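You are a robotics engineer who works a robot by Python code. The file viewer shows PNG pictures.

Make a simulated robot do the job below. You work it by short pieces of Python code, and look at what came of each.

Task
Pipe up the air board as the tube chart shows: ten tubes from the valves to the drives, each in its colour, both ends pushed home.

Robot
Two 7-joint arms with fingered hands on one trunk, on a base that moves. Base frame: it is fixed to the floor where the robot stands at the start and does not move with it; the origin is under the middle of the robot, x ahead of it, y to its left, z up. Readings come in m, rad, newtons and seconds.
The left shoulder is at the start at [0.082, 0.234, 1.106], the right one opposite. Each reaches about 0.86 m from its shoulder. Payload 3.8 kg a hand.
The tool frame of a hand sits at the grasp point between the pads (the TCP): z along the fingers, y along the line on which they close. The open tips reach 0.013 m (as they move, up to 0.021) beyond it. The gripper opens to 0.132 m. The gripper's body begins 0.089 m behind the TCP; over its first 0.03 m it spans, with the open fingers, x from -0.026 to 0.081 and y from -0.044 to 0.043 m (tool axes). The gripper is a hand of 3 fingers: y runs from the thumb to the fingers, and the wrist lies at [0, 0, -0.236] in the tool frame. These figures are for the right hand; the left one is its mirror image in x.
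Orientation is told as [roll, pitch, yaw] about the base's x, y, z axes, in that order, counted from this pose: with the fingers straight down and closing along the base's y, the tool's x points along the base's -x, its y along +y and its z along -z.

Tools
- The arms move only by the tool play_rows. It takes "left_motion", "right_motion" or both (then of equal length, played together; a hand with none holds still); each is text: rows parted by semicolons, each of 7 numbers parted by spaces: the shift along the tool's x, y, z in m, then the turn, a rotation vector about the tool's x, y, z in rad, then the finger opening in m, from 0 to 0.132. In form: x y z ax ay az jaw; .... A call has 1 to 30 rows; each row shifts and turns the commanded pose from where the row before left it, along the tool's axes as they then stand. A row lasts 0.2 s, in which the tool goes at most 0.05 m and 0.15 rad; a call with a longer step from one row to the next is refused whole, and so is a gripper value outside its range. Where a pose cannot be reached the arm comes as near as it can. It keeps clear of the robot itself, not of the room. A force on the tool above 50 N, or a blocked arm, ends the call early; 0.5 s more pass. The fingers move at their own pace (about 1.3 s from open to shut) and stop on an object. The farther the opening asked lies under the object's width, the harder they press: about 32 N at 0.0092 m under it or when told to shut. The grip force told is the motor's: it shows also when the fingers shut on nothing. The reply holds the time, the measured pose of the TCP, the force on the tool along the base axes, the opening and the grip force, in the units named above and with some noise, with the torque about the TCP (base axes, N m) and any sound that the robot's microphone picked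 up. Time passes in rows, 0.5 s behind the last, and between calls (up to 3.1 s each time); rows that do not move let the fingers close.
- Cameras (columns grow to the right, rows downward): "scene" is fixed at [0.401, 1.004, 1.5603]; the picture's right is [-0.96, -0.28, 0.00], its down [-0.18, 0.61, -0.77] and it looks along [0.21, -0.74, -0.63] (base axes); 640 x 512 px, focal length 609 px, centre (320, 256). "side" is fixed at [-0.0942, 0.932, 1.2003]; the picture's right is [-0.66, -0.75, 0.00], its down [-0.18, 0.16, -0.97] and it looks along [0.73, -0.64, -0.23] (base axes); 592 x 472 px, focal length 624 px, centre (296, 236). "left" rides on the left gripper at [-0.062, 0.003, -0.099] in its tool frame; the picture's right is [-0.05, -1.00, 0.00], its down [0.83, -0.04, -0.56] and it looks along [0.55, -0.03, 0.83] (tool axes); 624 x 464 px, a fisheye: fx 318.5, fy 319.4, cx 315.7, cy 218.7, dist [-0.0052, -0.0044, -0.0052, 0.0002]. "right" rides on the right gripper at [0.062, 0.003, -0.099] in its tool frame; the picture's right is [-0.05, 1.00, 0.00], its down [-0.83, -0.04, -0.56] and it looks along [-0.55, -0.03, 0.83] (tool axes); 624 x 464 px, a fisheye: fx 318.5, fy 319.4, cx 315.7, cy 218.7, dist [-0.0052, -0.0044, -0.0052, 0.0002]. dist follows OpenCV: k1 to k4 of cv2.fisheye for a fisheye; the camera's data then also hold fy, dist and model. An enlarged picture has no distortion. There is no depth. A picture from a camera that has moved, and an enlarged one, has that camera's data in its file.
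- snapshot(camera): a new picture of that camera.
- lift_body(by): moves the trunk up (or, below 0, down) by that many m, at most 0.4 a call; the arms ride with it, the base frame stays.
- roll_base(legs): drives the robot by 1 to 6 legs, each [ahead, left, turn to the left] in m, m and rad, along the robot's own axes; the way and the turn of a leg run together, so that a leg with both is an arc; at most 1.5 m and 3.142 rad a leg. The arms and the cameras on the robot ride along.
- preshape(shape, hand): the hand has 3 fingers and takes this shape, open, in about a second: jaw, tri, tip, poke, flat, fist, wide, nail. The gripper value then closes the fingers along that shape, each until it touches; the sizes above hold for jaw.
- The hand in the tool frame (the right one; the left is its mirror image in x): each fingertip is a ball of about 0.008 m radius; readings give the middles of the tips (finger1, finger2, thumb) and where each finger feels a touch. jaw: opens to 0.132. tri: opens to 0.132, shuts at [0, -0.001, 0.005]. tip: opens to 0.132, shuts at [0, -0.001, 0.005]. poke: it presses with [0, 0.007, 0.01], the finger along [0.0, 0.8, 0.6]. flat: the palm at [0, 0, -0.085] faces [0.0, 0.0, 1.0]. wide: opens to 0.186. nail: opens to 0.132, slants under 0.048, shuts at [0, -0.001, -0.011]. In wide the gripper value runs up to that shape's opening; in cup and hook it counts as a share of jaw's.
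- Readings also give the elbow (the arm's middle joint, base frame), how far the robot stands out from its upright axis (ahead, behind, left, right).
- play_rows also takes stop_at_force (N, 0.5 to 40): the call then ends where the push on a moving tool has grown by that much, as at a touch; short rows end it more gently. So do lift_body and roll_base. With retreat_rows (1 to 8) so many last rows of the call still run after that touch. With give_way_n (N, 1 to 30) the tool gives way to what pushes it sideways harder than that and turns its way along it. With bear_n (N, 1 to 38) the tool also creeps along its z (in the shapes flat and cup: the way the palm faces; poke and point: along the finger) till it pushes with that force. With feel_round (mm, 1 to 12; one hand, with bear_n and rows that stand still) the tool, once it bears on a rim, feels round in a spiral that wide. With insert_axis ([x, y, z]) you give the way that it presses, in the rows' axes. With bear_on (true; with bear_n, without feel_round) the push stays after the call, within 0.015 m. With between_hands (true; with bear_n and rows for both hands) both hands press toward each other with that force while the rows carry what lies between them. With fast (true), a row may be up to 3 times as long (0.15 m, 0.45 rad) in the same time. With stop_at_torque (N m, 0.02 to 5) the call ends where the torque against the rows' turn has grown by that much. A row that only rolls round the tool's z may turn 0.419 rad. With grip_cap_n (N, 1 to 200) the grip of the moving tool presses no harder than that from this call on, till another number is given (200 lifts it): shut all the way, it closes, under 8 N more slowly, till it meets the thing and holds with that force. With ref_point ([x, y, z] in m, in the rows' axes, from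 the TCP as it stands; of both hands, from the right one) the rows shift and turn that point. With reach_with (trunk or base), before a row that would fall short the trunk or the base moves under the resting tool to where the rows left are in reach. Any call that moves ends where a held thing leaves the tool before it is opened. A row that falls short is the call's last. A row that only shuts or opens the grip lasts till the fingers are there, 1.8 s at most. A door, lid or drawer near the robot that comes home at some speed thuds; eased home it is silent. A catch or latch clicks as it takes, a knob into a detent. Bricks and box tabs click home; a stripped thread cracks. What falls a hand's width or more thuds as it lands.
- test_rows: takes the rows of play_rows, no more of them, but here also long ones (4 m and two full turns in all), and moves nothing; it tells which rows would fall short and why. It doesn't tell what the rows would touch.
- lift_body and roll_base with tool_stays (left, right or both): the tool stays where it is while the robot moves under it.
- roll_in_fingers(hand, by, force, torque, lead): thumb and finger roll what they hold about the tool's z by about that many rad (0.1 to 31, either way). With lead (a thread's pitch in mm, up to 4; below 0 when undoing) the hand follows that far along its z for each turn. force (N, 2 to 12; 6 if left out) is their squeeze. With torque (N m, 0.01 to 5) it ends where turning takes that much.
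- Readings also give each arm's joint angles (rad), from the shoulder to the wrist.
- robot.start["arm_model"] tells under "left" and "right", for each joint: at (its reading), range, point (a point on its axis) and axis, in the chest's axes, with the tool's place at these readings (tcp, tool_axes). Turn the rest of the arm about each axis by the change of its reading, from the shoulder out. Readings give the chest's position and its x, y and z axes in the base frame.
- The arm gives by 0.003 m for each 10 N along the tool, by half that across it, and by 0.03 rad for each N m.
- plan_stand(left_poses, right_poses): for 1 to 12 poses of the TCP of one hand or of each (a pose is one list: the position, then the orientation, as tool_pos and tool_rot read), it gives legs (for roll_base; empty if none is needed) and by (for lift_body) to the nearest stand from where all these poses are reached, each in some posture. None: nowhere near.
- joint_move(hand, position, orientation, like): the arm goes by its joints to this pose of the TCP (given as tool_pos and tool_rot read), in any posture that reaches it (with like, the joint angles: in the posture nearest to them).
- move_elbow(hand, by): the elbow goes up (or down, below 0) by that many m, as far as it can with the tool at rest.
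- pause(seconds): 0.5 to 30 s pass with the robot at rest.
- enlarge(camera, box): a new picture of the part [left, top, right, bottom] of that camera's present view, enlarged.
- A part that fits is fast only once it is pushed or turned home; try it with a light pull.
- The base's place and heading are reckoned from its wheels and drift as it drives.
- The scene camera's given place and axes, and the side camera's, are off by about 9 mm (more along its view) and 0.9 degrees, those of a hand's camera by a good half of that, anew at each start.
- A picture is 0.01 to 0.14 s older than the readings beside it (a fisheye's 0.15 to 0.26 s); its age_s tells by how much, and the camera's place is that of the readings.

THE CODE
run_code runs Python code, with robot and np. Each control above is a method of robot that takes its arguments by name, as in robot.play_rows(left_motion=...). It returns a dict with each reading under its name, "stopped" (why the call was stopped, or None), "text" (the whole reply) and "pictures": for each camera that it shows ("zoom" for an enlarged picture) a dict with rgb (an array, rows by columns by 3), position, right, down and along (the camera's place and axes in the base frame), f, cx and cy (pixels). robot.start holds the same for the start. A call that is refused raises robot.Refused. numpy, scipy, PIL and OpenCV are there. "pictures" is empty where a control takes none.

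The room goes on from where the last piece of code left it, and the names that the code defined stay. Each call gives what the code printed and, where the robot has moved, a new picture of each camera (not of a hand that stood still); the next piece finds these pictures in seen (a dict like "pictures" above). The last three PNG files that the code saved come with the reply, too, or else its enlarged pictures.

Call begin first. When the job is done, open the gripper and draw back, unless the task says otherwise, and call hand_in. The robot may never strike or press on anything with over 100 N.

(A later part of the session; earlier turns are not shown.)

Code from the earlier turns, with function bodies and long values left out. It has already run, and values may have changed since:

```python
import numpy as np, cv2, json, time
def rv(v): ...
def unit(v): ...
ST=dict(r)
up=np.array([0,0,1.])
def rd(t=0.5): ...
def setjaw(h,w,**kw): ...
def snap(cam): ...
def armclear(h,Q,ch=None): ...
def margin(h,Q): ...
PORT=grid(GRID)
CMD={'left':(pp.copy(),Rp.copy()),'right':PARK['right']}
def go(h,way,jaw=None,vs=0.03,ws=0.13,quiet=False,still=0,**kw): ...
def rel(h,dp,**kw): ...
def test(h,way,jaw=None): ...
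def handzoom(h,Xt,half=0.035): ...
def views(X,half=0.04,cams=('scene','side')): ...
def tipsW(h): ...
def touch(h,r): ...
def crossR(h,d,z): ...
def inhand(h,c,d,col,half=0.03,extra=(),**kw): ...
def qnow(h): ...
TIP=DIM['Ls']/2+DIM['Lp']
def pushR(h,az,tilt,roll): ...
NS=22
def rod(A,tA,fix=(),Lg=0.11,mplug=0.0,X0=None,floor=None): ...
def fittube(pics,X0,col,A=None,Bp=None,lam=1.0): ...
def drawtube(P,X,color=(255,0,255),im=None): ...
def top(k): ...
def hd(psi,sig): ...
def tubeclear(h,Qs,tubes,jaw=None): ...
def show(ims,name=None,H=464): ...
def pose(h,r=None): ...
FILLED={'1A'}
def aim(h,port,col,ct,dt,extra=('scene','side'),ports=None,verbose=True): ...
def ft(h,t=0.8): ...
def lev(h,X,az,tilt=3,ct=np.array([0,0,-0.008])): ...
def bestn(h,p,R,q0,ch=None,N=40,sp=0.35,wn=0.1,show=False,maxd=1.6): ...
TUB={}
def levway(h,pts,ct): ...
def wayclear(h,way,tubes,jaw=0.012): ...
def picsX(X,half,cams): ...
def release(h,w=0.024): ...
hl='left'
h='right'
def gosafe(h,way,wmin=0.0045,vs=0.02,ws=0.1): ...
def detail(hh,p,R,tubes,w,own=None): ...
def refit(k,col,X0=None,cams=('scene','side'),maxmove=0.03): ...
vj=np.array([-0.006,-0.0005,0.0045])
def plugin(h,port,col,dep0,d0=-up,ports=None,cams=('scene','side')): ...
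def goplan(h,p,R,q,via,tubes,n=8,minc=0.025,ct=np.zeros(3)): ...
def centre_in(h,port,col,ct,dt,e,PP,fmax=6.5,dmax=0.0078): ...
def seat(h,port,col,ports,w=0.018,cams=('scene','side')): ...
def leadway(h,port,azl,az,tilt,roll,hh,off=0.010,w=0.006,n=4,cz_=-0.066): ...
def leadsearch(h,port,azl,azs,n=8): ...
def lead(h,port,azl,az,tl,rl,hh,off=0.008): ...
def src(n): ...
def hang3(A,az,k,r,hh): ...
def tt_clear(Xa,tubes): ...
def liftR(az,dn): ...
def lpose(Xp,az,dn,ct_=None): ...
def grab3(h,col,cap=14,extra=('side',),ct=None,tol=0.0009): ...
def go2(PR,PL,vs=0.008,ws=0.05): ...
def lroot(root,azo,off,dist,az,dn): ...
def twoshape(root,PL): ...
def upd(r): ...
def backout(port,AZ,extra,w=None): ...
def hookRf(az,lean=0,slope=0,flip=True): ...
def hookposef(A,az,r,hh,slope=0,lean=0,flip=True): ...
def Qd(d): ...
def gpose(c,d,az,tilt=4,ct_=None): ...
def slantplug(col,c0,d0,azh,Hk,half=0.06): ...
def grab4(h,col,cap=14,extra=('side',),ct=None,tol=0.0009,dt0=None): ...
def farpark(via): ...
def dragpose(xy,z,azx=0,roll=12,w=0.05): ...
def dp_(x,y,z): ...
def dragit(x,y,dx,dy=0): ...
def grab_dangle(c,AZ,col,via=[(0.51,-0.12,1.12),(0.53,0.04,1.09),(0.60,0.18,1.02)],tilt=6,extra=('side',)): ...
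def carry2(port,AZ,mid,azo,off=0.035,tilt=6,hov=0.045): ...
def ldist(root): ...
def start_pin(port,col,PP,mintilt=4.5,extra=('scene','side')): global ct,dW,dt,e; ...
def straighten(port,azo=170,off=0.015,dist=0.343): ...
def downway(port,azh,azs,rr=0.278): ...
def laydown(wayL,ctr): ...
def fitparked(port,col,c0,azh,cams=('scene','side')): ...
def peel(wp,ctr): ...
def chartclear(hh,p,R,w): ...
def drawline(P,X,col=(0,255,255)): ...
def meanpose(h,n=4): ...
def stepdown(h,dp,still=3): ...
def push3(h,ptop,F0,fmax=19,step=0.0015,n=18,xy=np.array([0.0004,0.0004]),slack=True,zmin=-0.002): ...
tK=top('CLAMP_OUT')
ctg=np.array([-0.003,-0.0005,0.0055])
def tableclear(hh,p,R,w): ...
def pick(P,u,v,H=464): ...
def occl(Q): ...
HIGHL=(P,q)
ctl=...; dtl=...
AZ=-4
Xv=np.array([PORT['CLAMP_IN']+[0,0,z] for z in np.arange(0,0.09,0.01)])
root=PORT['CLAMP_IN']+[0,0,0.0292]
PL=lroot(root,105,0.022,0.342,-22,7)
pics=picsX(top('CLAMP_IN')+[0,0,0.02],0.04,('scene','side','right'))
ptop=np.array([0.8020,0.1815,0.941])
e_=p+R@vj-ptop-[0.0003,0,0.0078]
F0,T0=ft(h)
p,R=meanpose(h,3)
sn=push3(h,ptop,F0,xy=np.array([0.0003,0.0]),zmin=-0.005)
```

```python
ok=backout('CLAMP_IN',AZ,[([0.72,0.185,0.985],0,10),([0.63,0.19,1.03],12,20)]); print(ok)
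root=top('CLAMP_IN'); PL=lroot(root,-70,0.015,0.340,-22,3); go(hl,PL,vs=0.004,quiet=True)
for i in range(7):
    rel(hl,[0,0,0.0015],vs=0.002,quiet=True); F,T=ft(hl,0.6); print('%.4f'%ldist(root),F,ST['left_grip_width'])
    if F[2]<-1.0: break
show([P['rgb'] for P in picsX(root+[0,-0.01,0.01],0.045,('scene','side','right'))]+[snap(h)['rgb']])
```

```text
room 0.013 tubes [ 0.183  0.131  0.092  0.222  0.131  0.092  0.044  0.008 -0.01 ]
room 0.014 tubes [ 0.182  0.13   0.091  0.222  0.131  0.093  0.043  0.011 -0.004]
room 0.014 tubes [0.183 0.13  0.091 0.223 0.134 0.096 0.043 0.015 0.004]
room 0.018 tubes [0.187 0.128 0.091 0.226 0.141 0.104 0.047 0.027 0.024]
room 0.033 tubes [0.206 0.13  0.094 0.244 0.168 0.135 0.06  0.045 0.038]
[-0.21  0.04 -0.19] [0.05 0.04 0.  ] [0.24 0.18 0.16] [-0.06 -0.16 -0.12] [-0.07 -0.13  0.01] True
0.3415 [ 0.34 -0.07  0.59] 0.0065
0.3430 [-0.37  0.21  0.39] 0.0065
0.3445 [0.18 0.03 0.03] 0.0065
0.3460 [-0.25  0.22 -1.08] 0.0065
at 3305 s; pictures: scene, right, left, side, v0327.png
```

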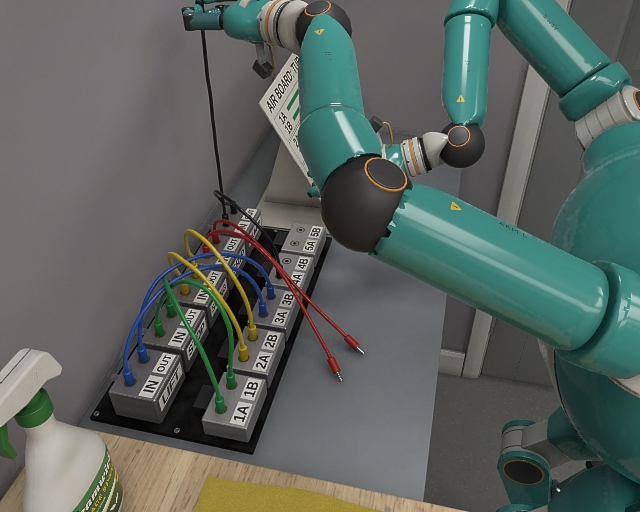

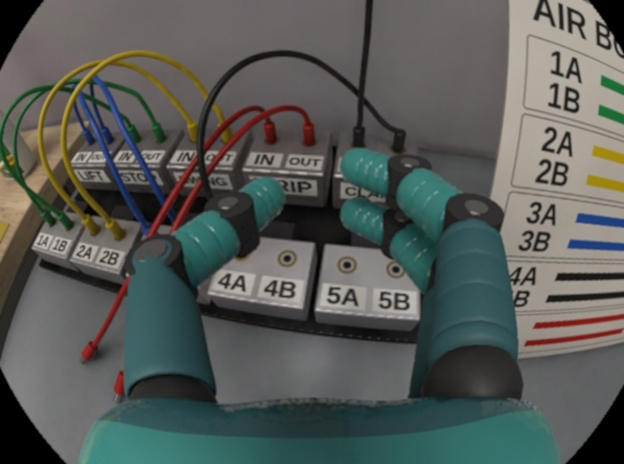

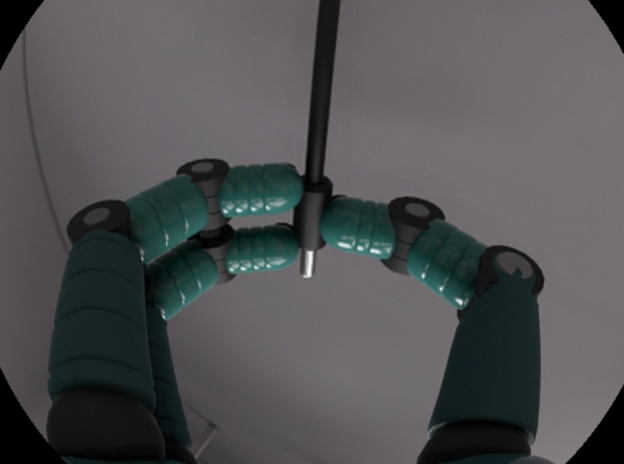

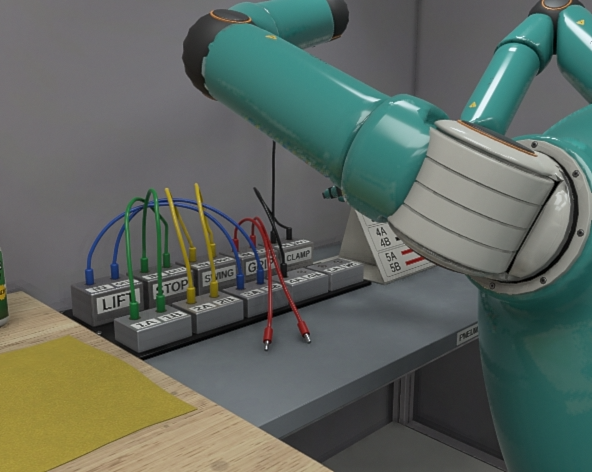

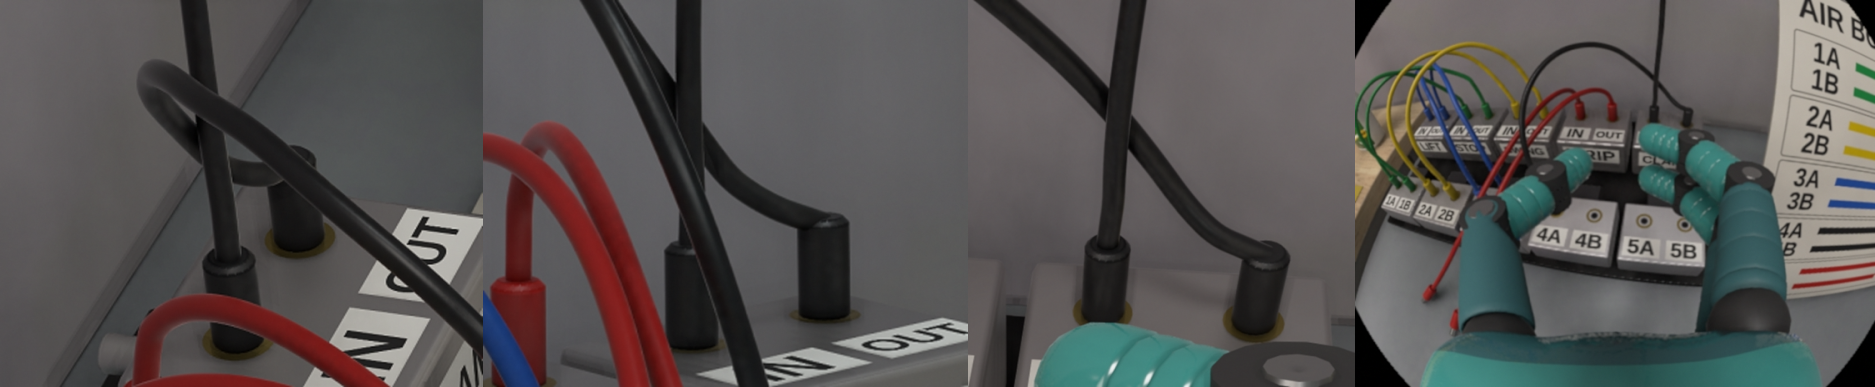

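```python
rel(hl,[0,0,-0.007],vs=0.003,quiet=True); _=refit('k_1','black')
ok=farpark([(0.56,0.08,1.08),(0.51,-0.12,1.12)])
def lpose2(X,azh,th,spin):
    Rt=rv(hd(azh+90,0)*np.radians(th)); R=crossR('left',Rt@up,Rt@hd(spin,0)); return np.array(X,float)-R@ctl,R
tK2=top('CLAMP_IN'); azh=166; T_={k:TUB[k] for k in ('r_1','r_2','k_1')}
wayL=[lpose2(tK2+hd(azh,0)*r_+[0,0,hh],azh,th,sp) for r_,hh,th,sp in ((0.045,0.345,12,-55),(0.125,0.305,38,-88),(0.195,0.225,64,-118),(0.25,0.125,88,-143),(0.28,0.04,104,-158),(0.29,-0.035,114,-168))]
print(test(hl,wayL)[:400]); wayclear(hl,wayL,list(T_.values()),jaw=0.008); q=qnow(hl); Y=None
for P in wayL:
    q2=bestn(hl,*P,q,show=True); Xr=P[0]+P[1]@(ctl-0.012*dtl)
    if q2 is None: continue
    q=q2; Y=rod(tK2,up,[(NS,Xr,P[1]@dtl)],X0=np.array([tK2+(Xr-tK2)*s+[0.02*np.sin(np.pi*s),0,0] for s in np.linspace(0,1,NS+1)]) if Y is None else Y,floor=0.856)
    print('     ',np.round(P[0],3),detail(hl,*P,T_,0.022),round(tubeclear(hl,[q],list(T_.values())),3),'dist %.3f'%np.linalg.norm(Xr-tK2),tt_clear(Y,T_),'tip z %.3f'%(P[0]+P[1]@(ctl+TIP*dtl))[2])
```

```text
k_1 moved 40.3
[ 2.39  2.49 -1.55  1.99 -1.29  1.05 -1.64] marg 0.07 arm 0.058 all 0.051
clear 0.045 other 0.124 tubes 0.087
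right at [ 0.5186 -0.2694  1.1296] cmd-meas [ 1.4 -0.6  0.4] 0.3deg F [-0.1, 0.5, -0.4] w 0.0237 g 0.1 q [ 2.28  2.5  -1.51  1.99 -1.24  0.99 -1.66]
every row is in reach
room 0.052 tubes [0.191 0.194 0.138]
room 0.081 tubes [0.159 0.166 0.113]
room 0.127 tubes [0.143 0.151 0.101]
room 0.133 tubes [0.097 0.103 0.092]
room 0.090 tubes [0.069 0.068 0.09 ]
room 0.026 tubes [0.056 0.032 0.093]
[ 2.07  0.93 -1.21  1.53  0.34 -0.12 -0.29] marg 0.90 arm 0.159 all 0.078
      [0.76  0.184 1.281] r_1 cam 191 | r_2 cam 194 | k_1 cam 138 | wall Tmid 76 0.138 dist 0.336 {'r_1': 88, 'r_2': 45, 'k_1': 0} tip z 1.306
[ 1.96  0.95 -1.22  1.36  0.21  0.73 -0.63] marg 1.01 arm 0.129 all 0.127
      [0.678 0.203 1.24 ] r_1 cam 159 | r_2 cam 166 | k_1 cam 113 | wall cam 127 0.113 dist 0.318 {'r_1': 88, 'r_2': 45, 'k_1': 1} tip z 1.261
[ 1.98  0.95 -1.22  1.32 -0.2   1.15 -0.84] marg 0.86 arm 0.129 all 0.129
      [0.608 0.221 1.157] r_1 cam 143 | r_2 F2kn 150 | k_1 cam 101 | wall wr 133 0.101 dist 0.287 {'r_1': 88, 'r_2': 45, 'k_1': 1} tip z 1.171
[ 1.97  1.06 -1.23  1.72 -0.74  1.03 -0.84] marg 0.79 arm 0.157 all 0.137
      [0.557 0.236 1.054] r_1 F2kn 94 | r_2 F2kn 100 | k_1 cam 92 | valves F2mid 135 0.092 dist 0.269 {'r_1': 84, 'r_2': 45, 'k_1': -2} tip z 1.061
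[ 1.88  1.09 -1.22  2.08 -1.38  0.91 -0.49] marg 0.43 arm 0.164 all 0.087
      [0.53  0.245 0.968] r_1 F2kn 66 | r_2 F2kn 65 | k_1 cam 94 | valves F2mid 86 0.069 dist 0.272 {'r_1': 85, 'r_2': 45, 'k_1': -1} tip z 0.969
[ 1.87  1.03 -1.41  2.26 -1.96  0.91 -0.11] marg 0.25 arm 0.160 all 0.024
      [0.522 0.248 0.893] r_1 F2kn 53 | r_2 F2kn 29 | k_1 cam 98 | table F1mid 23 0.034 dist 0.281 {'r_1': 85, 'r_2': 45, 'k_1': 5} tip z 0.890
at 3316 s; pictures: scene, right, left, side, 5446_zoom.png, 5447_zoom.png
```

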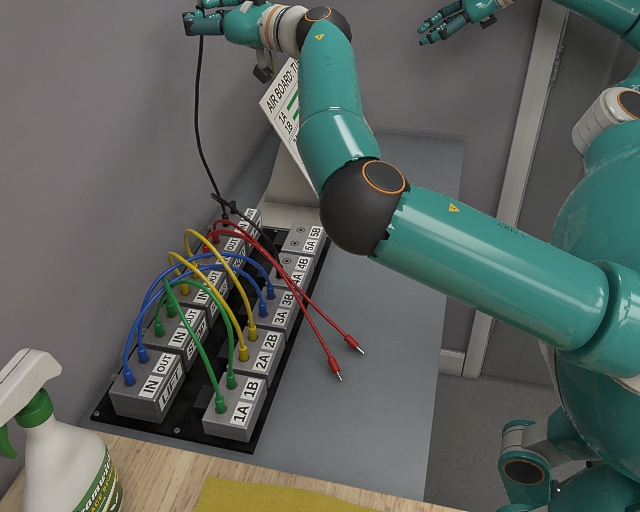

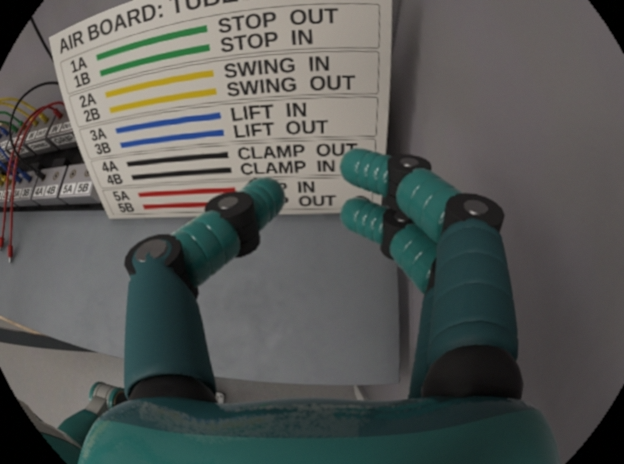

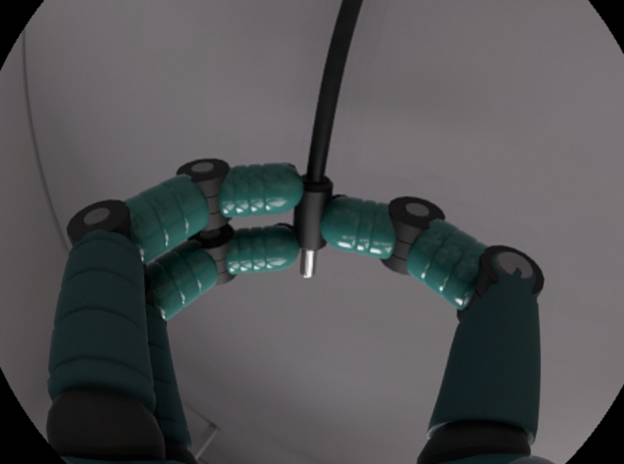

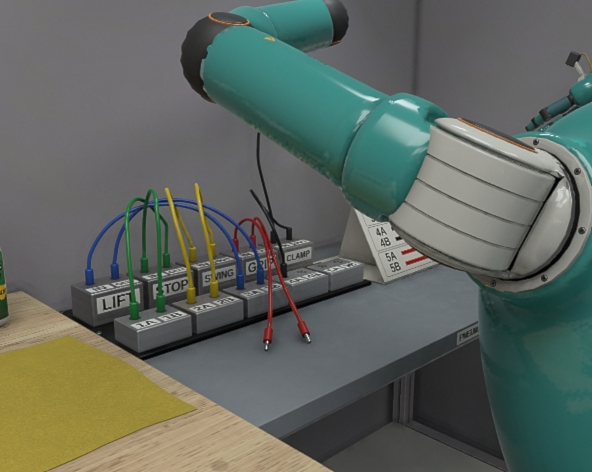

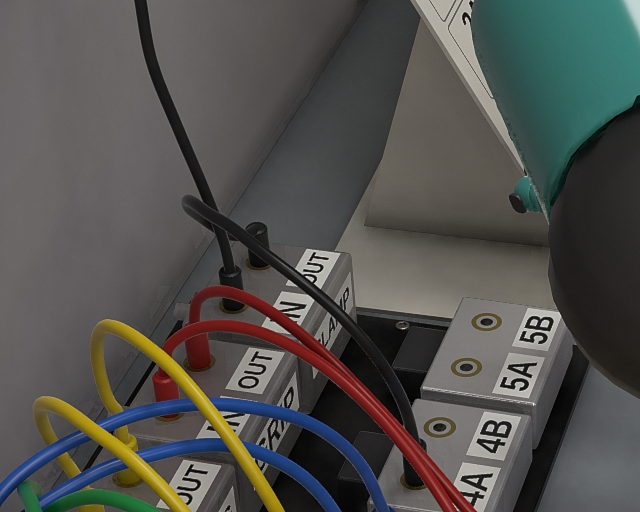

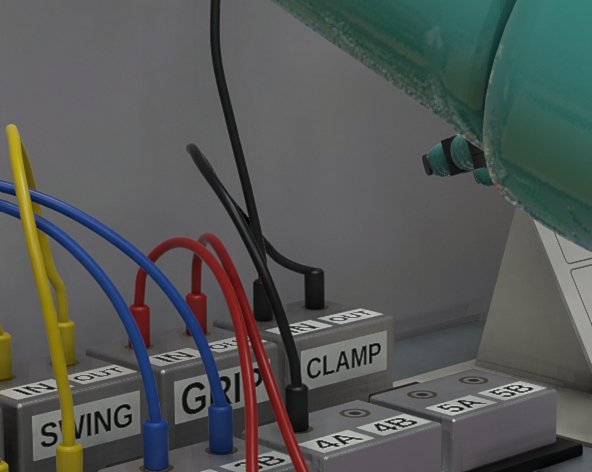

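```python
wayL=[lpose2(tK2+hd(azh,0)*r_+[0,0,hh],azh,th,sp) for r_,hh,th,sp in ((0.045,0.345,12,-55),(0.125,0.305,38,-88),(0.195,0.225,64,-118),(0.25,0.125,88,-145),(0.28,0.04,104,-165),(0.29,-0.03,112,-178),(0.294,-0.06,114,-182))]
tt=test(hl,wayL); print(tt[:400]); wayclear(hl,wayL[-3:],list(T_.values()),jaw=0.022); print(detail(hl,*wayL[-1],T_,0.022)); ims=[]
if 'every row' in tt:
  for P in wayL:
    r=go(hl,P,vs=0.009,ws=0.05,quiet=True); F,T=ft(hl,0.5); print(F,ST['left_grip_width'],np.round(qnow(hl),2)); ims.append(views(np.array([0.69,0.22,1.0]),0.17,('side',))[0]['rgb'])
    if r['stopped'] or np.linalg.norm(F)>2 or ST[hl+'_grip_width']<0.003: break
  show(ims[2:])
```

```text
every row is in reach
room 0.050 tubes [0.073 0.07  0.074]
room 0.036 tubes [0.06  0.042 0.099]
room 0.009 tubes [0.06  0.03  0.103]
r_1 F2kn 61 | r_2 F2kn 30 | k_1 cam 106 | table F1mid 9
[0.03 0.04 0.1 ] 0.0062 [ 2.06  0.93 -1.2   1.53  0.41 -0.12 -0.37]
[-0.39 -0.62  0.5 ] 0.0061 [ 1.97  0.96 -1.19  1.36  0.18  0.72 -0.59]
[ 0.31  0.26 -0.04] 0.0061 [ 2.02  0.96 -1.28  1.33 -0.14  1.14 -0.86]
[-0.18 -0.13  0.02] 0.0061 [ 2.18  1.09 -1.46  1.72 -0.59  0.97 -0.92]
[-0.05  0.15 -0.67] 0.0061 [ 2.4   1.07 -1.77  2.09 -1.2   0.68 -0.5 ]
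[-0.09 -0.16 -0.01] 0.0061 [ 2.52  0.88 -1.99  2.23 -1.81  0.66  0.14]
[-0.07 -0.07  0.02] 0.0061 [ 2.46  0.79 -2.    2.25 -2.01  0.75  0.34]
at 3338 s; pictures: scene, left, side, v0328.png
```

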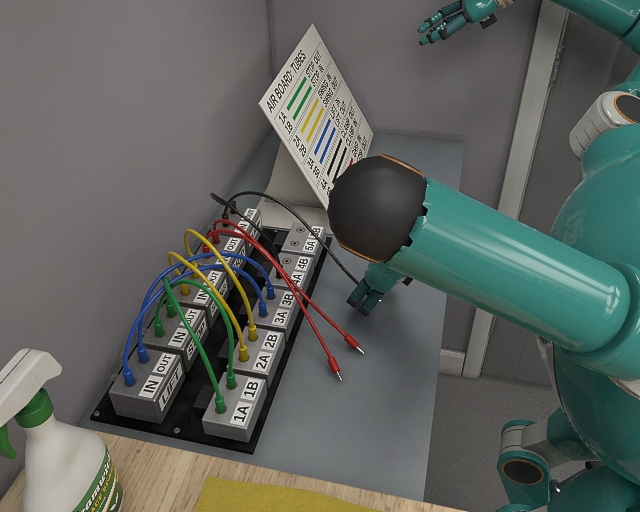

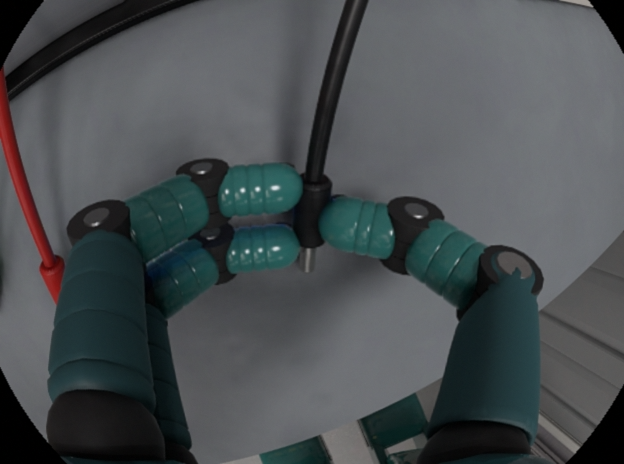

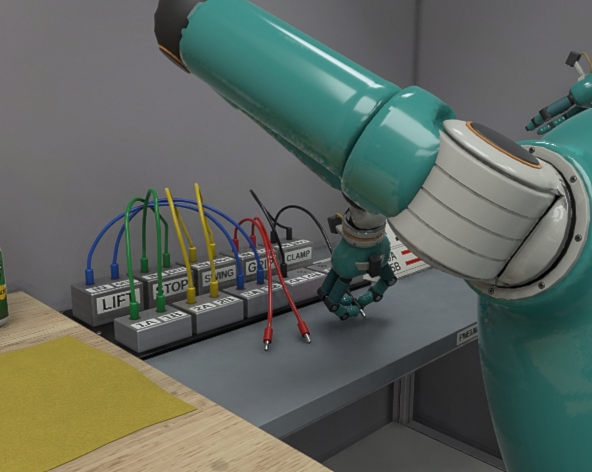

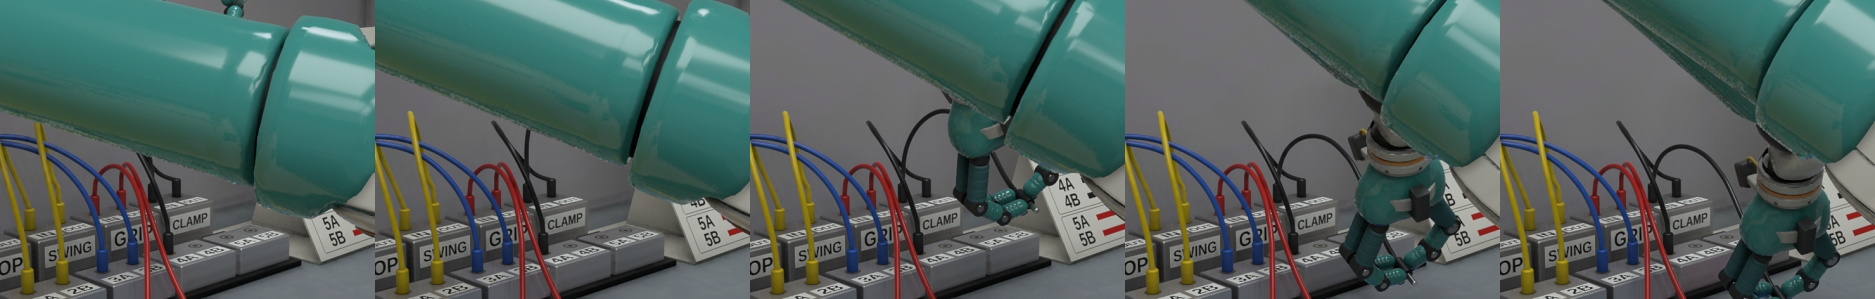

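```python
rel(hl,[0,0,-0.004],vs=0.004,quiet=True); setjaw(hl,0.024,grip_cap_n=200); rd(1.0); im0=snap(hl)['rgb']
Rl=CMD[hl][1]; rel(hl,-Rl[:,2]*0.03+[0,0,0.005],vs=0.006,quiet=True); rd(0.5); im1=snap(hl)['rgb']
rel(hl,[-0.02,0,0.06],vs=0.012,quiet=True); rd(0.5)
show([im0,im1,snap(hl)['rgb']]+[P['rgb'] for P in views(np.array([0.62,0.22,0.92]),0.14,('side',))])
```

```text
at 3345 s; pictures: scene, left, side, v0329.png
```

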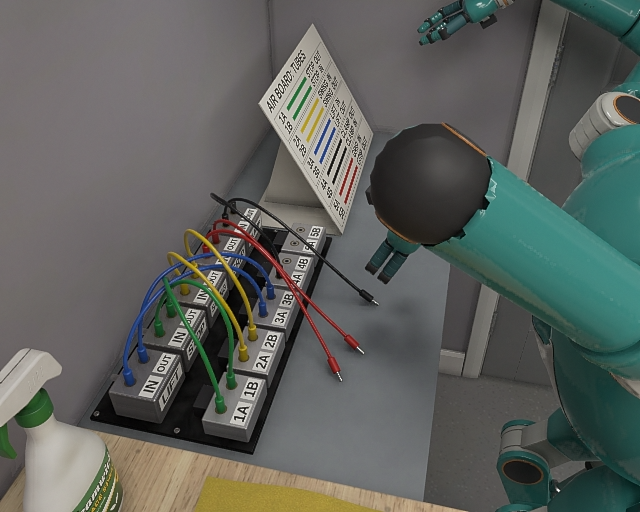

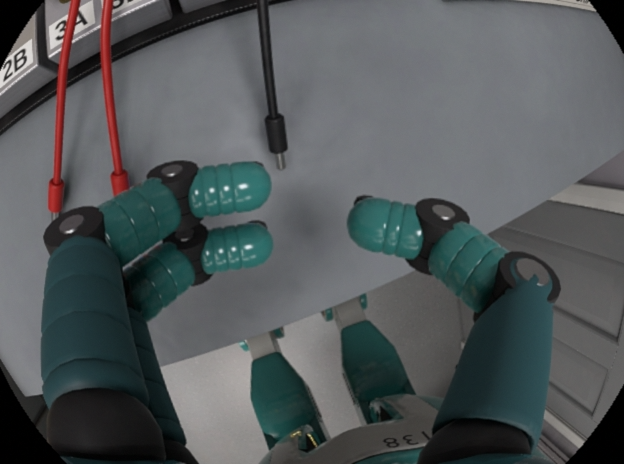

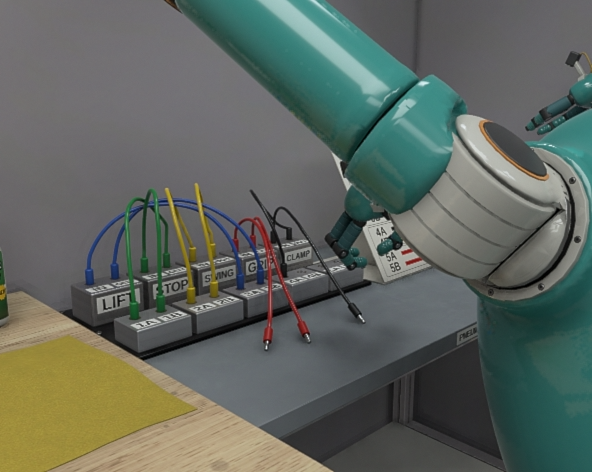

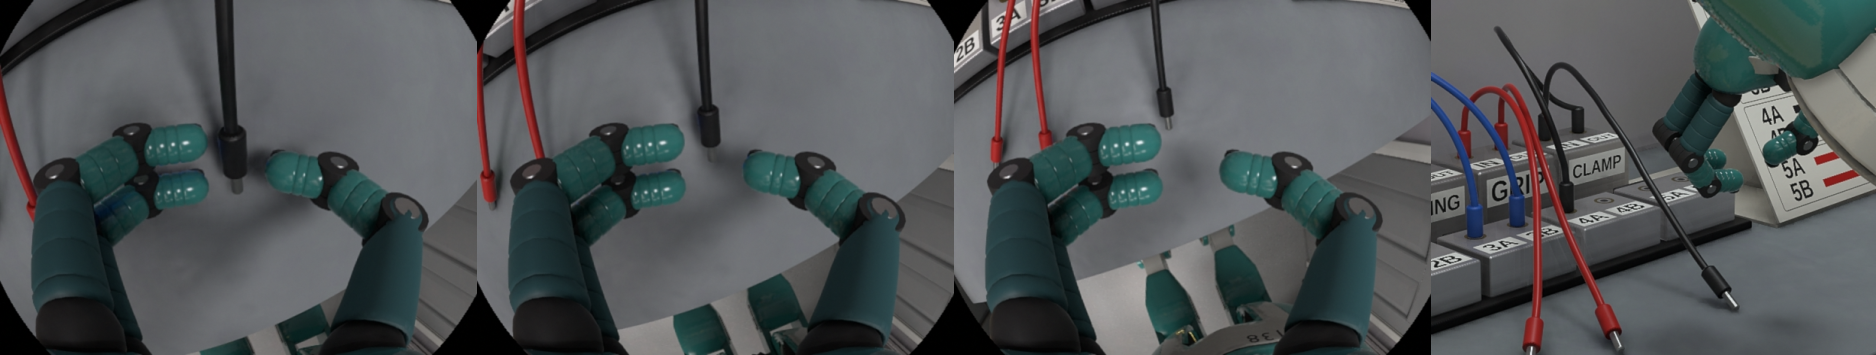

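```python
rel(hl,[0,0.0,0.08],vs=0.025,quiet=True); P,q=HIGHL
ok=goplan(hl,*P,q,[(0.52,0.28,1.2),(0.62,0.33,1.42)],list(TUB.values()),n=8); rd()
ck,dk,Xk2,ims=fitparked('CLAMP_IN','black',[0.512,0.243,0.867],170); show(ims); print(np.round(Xk2[::2],3))
azh=np.degrees(np.arctan2(dk[1],dk[0])); print(azh,np.degrees(np.arcsin(-dk[2])),ck+TIP*dk)
for daz in (-10,-5,0,5):
    az=azh%360-180+daz; P=gpose(ck,dk,az,tilt=6,ct_=ctg); q=bestn(h,*P,np.array([2.4,0.7,-1.7,2.1,1.5,-1.2,-2.3]),wn=0.02,sp=0.6,maxd=2.2,N=80)
    print('   ',round(az),np.round(P[1][:,2],2),tableclear(h,*P,0.02),'|',detail(h,*P,{'r_2':TUB['r_2']},0.022),None if q is None else (np.round(q,2),round(float(margin(h,q)),2),np.round(armclear(h,q)[0],3)))
```

```text
clear 0.106 other 0.350 tubes 0.152
code80:20: UserWarning: Gimbal lock detected. Setting third angle to zero since it is not possible to uniquely determine all angles.
  r=jm(h,t,Rq,q)
left at [0.758  0.3455 1.5984] cmd-meas [-0.5  0.4  0.1] 0.2deg F [-0.2, -0.2, 0.3] w 0.0231 g 0.0 q [ 2.8   0.74 -1.12  0.61  1.34 -0.96 -1.29]
plug black [0.5202 0.2532 0.8674] [-0.8715  0.1583 -0.4642] inl 85 / 103 
[[0.8   0.181 0.936]
 [0.789 0.188 0.964]
 [0.768 0.198 0.984]
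 [0.74  0.209 0.992]
 [0.712 0.221 0.99 ]
 [0.683 0.231 0.981]
 [0.656 0.238 0.967]
 [0.63  0.243 0.951]
 [0.606 0.247 0.932]
 [0.581 0.25  0.912]
 [0.557 0.252 0.892]
 [0.532 0.252 0.873]]
169.70332684059093 27.65885384263174 [0.4974 0.2573 0.8553]
    -20 [ 0.33 -0.23 -0.92] Ttip 6.2 F2tip 7.5 | r_2 Tkn 44 | table Ttip 6 (array([ 2.4 ,  0.58, -1.8 ,  2.02,  1.56, -1.37, -2.58]), 0.42, np.float64(0.125))
    -15 [ 0.35 -0.15 -0.93] F2tip 6.0 Ttip 7.6 | r_2 Tkn 49 | table F2tip 6 (array([ 2.41,  0.63, -1.81,  2.09,  1.5 , -1.29, -2.57]), 0.42, np.float64(0.121))
    -10 [ 0.36 -0.07 -0.93] F2tip 4.6 Ttip 9.0 | r_2 Tmid 53 | table F2tip 5 (array([ 2.41,  0.69, -1.83,  2.15,  1.42, -1.21, -2.55]), 0.36, np.float64(0.12))
    -5 [ 0.38  0.02 -0.93] F2tip 3.1 Ttip 10.4 | r_2 Tmid 56 | table F2tip 3 (array([ 2.41,  0.76, -1.84,  2.22,  1.34, -1.14, -2.53]), 0.3, np.float64(0.122))
at 3357 s; pictures: scene, left, side, v0330.png
```

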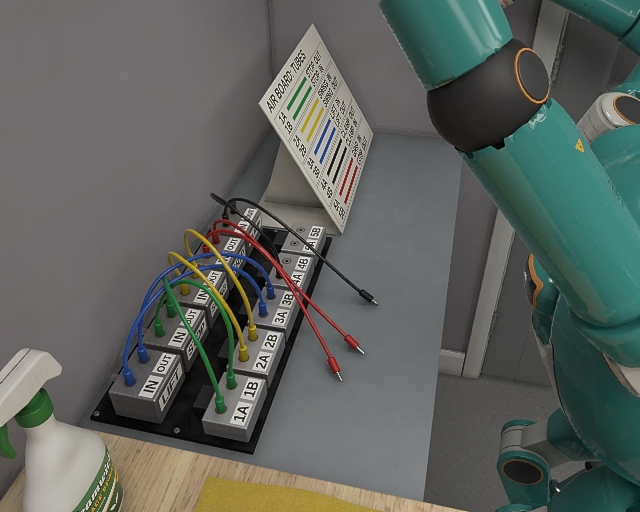

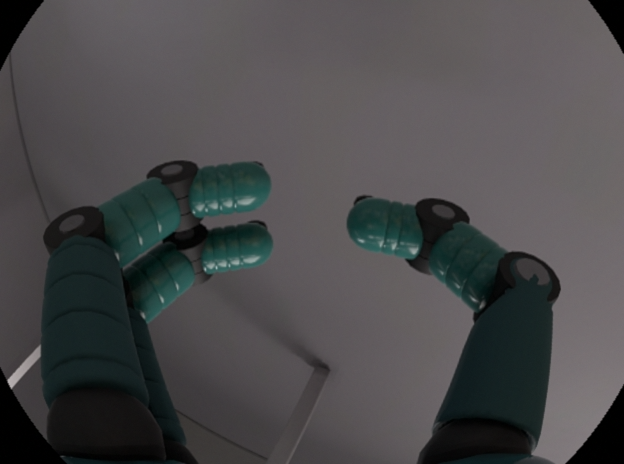

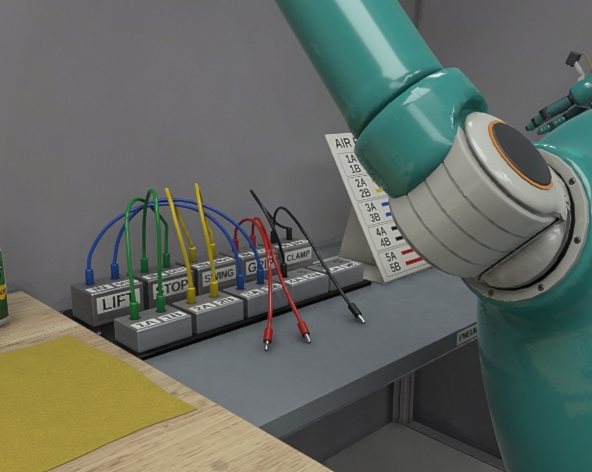

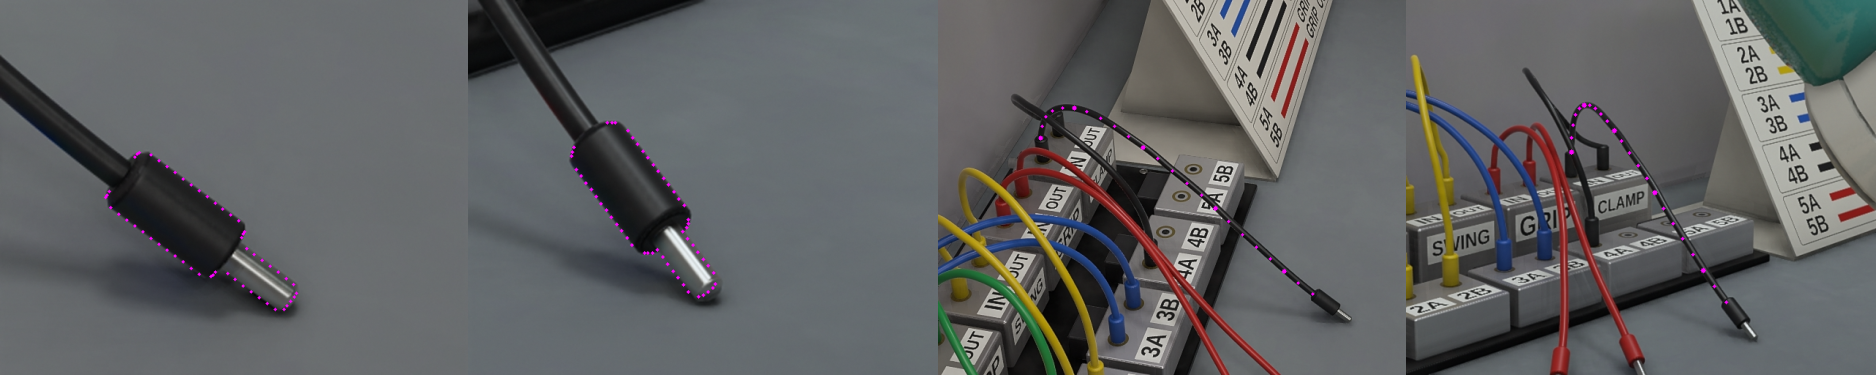

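```python
def tablegrab(ck,dk,AZg,col,via,tubes,tilt=6,q0=np.array([2.4,0.7,-1.8,2.1,1.45,-1.25,-2.5]),w=0.022):
    ct0=np.array([-0.0016,-0.0005,0.0048]); P=gpose(ck,dk,AZg,tilt=tilt,ct_=ct0); pa=P[0]-0.045*P[1][:,2]; qa=bestn(h,pa,P[1],q0,wn=0.05,show=True)
    setjaw(h,w,grip_cap_n=200)
    if not goplan(h,pa,P[1],qa,via,tubes,n=8): return None,None,[]
    rd(1.0); p,R=pose(h); c1,d1,ims=inhand(h,R.T@(ck-p),R.T@dk,col,extra=('side',),ranges=(0.003,0.002,0.001)); print('shift',np.round((p+R@c1-ck)*1e3,1))
    if np.linalg.norm(p+R@c1-ck)>0.004: return None,None,ims
    cW=CMD[h][0]+CMD[h][1]@c1; dW_=unit(CMD[h][1]@d1+dk); P=gpose(cW,dW_,AZg,tilt=tilt,ct_=ct0); print(tableclear(h,*P,w))
    go(h,[(P[0]-0.012*P[1][:,2],P[1])],vs=0.008,quiet=True); go(h,P,vs=0.003,quiet=True); F,T=ft(h); print(F)
    if np.linalg.norm(F)>2: return None,None,ims
    return grab4(h,col,dt0=CMD[h][1].T@dW_)
ct,dt,ims=tablegrab(ck,dk,-8,'black',[(0.50,-0.08,1.10),(0.49,0.15,1.02)],[Xk2]+list(TUB.values())); print(ct,dt)
if ims: show(ims)
```

```text
[ 2.45  0.77 -1.73  2.23  1.49 -1.26 -2.56] marg 0.29 arm 0.092 all 0.045
clear 0.044 other 0.207 tubes 0.037
right at [0.5027 0.2544 0.914 ] cmd-meas [ 0.5 -0.6  0.3] 0.2deg F [0.5, 0.0, -0.7] w 0.0237 g 0.1 q [ 2.42  0.76 -1.7   2.23  1.48 -1.29 -2.56]
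plug black [-0.0023 -0.0001  0.0497] [-0.9788  0.082   0.1879] inl 83 / 107 
shift [-1.1  0.3 -0.5]
F2tip 2.9 Ttip 7.6
[ 0.11 -0.05  0.07]
[[-1.4, -0.2, 4.8], [-1.5, -0.2, 4.8]] [-0.99  0.01  0.11]
w 0.0078 9.7 [[0.0094, 0.0063, 0.0042], [-0.0106, 0.0044, 0.006], [-0.0005, -0.0063, 0.0057]]
plug black [-0.0017 -0.0003  0.0047] [-0.99   -0.0941  0.1053] inl 30 / 36 
[-0.0017 -0.0003  0.0047] [-0.99   -0.0941  0.1053]
at 3376 s; pictures: scene, right, side, v0331.png
```

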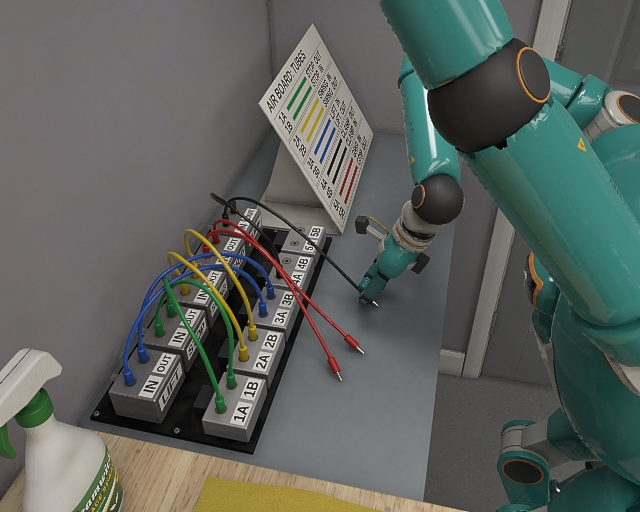

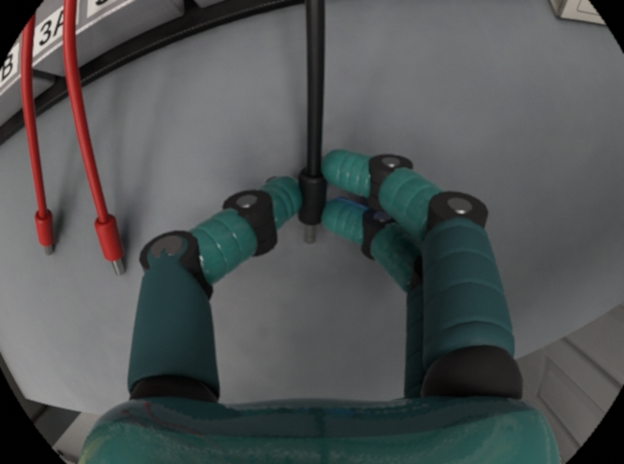

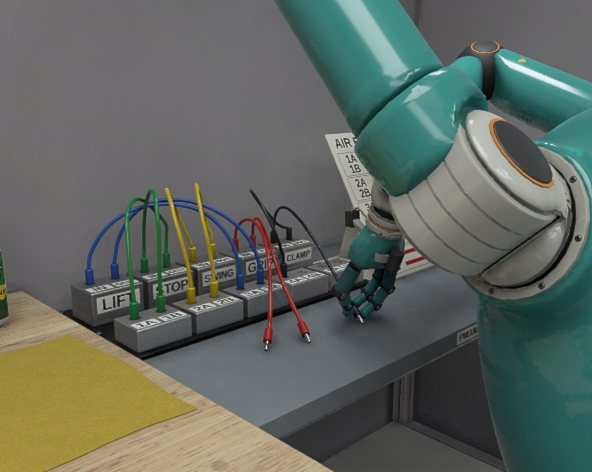

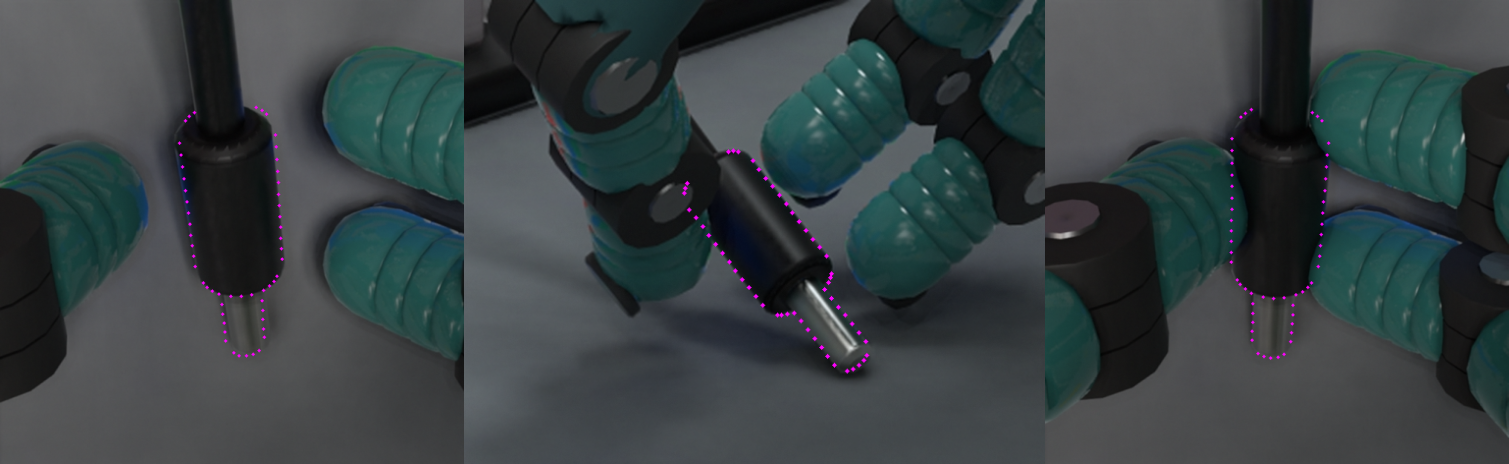

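```python
rel(h,[0.003,0,0.015],vs=0.004,quiet=True); r=rd(1.0); print(ST[h+'_grip_width'],ST[h+'_grasp_force'],touch(h,r))
X0=TUB['k_1']+np.sin(np.pi*np.linspace(0,1,NS+1))[:,None]*[0.012,0.012,-0.008]; pics=views(np.array([0.74,0.22,0.98]),0.12); Y=fittube(pics,X0,'black',A=tK,Bp=top('4A')); show([drawtube(P,Y) for P in pics]); print(np.round(Y[::3],3))
PV=PORT['4B']; T_={k:TUB[k] for k in ('r_2','k_1')}
for az in (0,8,16,24):
    Pi=lev(h,PV+[0,0,0.018],az,6,ct); q=bestn(h,*Pi,np.array([2.3,0.9,-1.9,2.2,0.1,-1.4,-2.4]),sp=0.5,maxd=2.2,wn=0.02)
    R=pushR(h,az,10,30); Pp=(top('4B')+[0,0,0.004]-R@vj,R); q2=bestn(h,*Pp,q,sp=0.3) if q is not None else None
    print(az,'ins',detail(h,*Pi,T_,0.018),None if q is None else (np.round(q,2),round(float(margin(h,q)),2),np.round(armclear(h,q)[0],3))); print('    push',detail(h,*Pp,T_,0.02),None if q2 is None else round(float(margin(h,q2)),2))
```

```text
0.0078 10.1 [[0.0077, 0.0076, 0.0046], [-0.0111, 0.0052, 0.006], [-0.0007, -0.0058, 0.0048]]
[[0.802 0.14  0.934]
 [0.804 0.179 0.957]
 [0.798 0.212 0.99 ]
 [0.779 0.245 1.016]
 [0.745 0.273 1.025]
 [0.705 0.288 1.01 ]
 [0.676 0.285 0.975]
 [0.668 0.273 0.931]]
0 ins r_2 Tkn 36 | k_1 Tmid 4 | valves F2mid -3 (array([ 2.35,  0.41, -2.33,  2.1 ,  0.34, -1.76, -2.03]), 0.24, np.float64(0.043))
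    push r_2 Tkn 40 | k_1 Tmid 6 | valves Tkn 7 0.32
8 ins r_2 Tkn 43 | k_1 Tmid 9 | valves F2mid -3 (array([ 1.85,  0.79, -1.83,  2.18, -0.2 , -1.68, -2.67]), 0.33, np.float64(0.043))
    push r_2 Tkn 47 | k_1 Tmid 11 | valves Tmid 8 0.25
16 ins r_2 Tmid 50 | k_1 Ttip 13 | valves F2mid -3 (array([ 2.18,  0.73, -2.25,  2.2 , -0.18, -1.58, -2.29]), 0.32, np.float64(0.043))
    push r_2 Tmid 52 | k_1 Ttip 12 | valves Tmid 8 0.25
24 ins r_2 Tmid 54 | k_1 Ttip 14 | valves F2mid -3 (array([ 2.14,  0.85, -2.25,  2.2 , -0.37, -1.41, -2.32]), 0.31, np.float64(0.043))
    push r_2 Tmid 56 | k_1 Ttip 14 | valves Tmid 8 0.22
at 3378 s; pictures: scene, right, side, v0332.png
```

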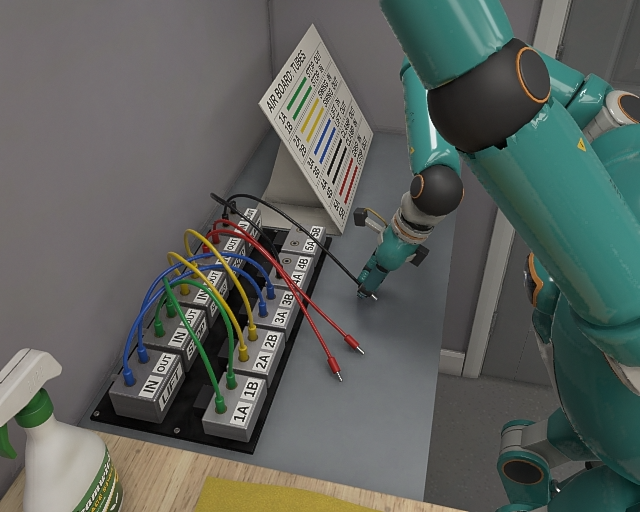

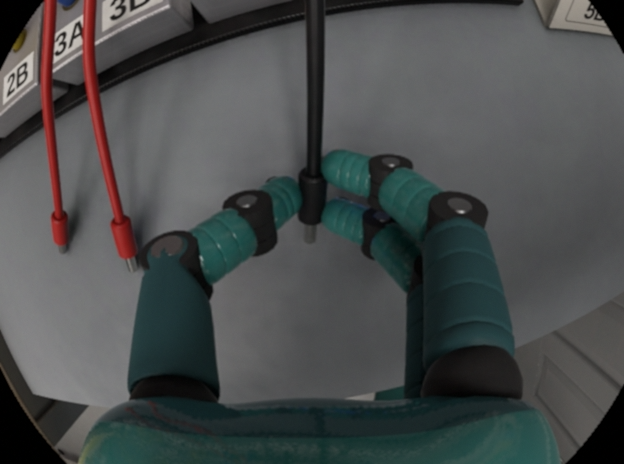

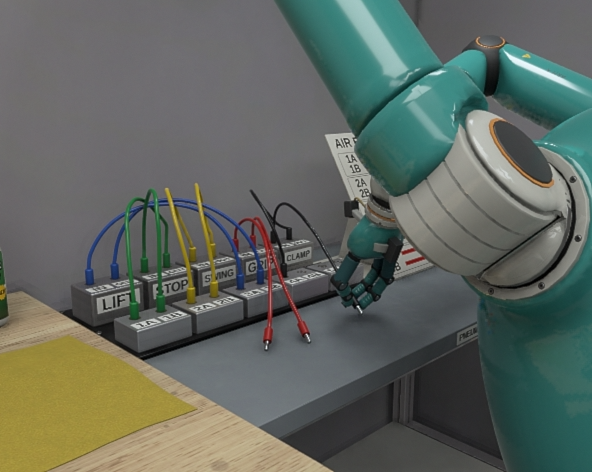

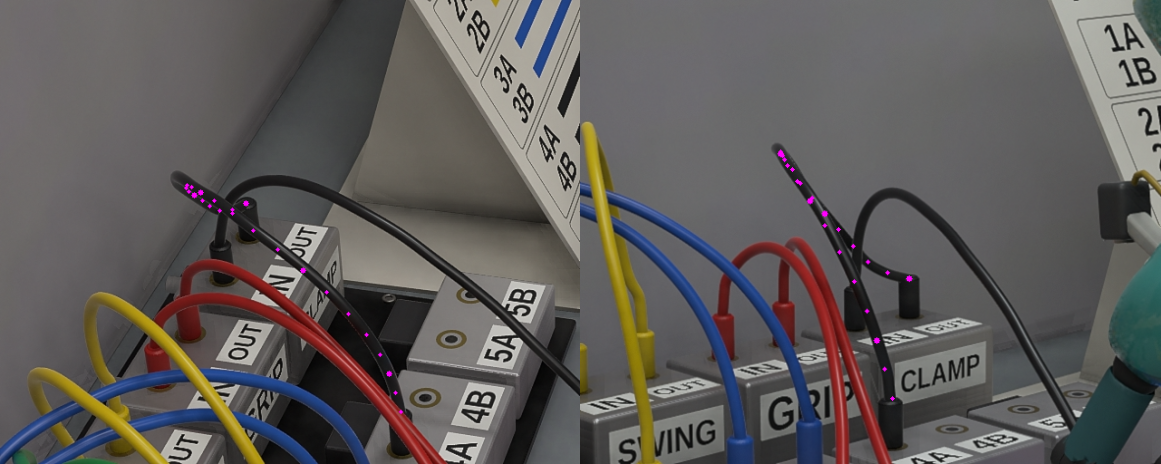

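```python
TUB['k_1']=Y; AZ=14; ct=np.array([-0.0022,0.0,0.0052]); TT=list(TUB.values())
way=[gpose(np.array(c_),hd(*d_),az,tilt=6,ct_=ct) for c_,d_,az in (((0.555,0.25,0.93),(168,42),-6),((0.605,0.24,0.96),(165,60),2),((0.645,0.228,0.955),(162,80),AZ-3))]+levway(h,[(PV+[0,-0.001,0.04],AZ,6)],ct)
wayclear(h,way,TT,jaw=0.008); tt=test(h,way); print(tt[:300])
if 'every row' in tt:
    ok=gosafe(h,way,wmin=0.004,vs=0.007,ws=0.05); rd(); print(ft(h)[0],ST[h+'_grasp_force'])
    PP=['4B','5A','5B']
    ct,dt,e,dW,im2=aim(h,'4B','black',ct,dt,ports=PP); show(im2)
```

```text
room 0.018 tubes [0.255 0.131 0.113 0.235 0.198 0.164 0.08  0.061 0.099]
room 0.055 tubes [0.228 0.115 0.089 0.234 0.194 0.156 0.068 0.064 0.059]
room 0.044 tubes [0.217 0.11  0.077 0.235 0.187 0.155 0.058 0.051 0.036]
room 0.020 tubes [0.208 0.101 0.063 0.241 0.17  0.144 0.055 0.044 0.019]
every row is in reach
7.8 7.8 7.8 7.8 
[-0.11  0.3  -0.15] 9.6
locate [('4B', 0.9)] dp [ 1.1 -0.1  0.3] dr [-0.   -0.01 -0.  ] res 0.01
ct [-0.9 -0.   3.8] dt [-0.985 -0.117  0.127] tip-port [-0.2  3.  14.5] d [-0.006  0.121 -0.993] inl 80
at 3387 s; pictures: scene, right, side, v0333.png
```

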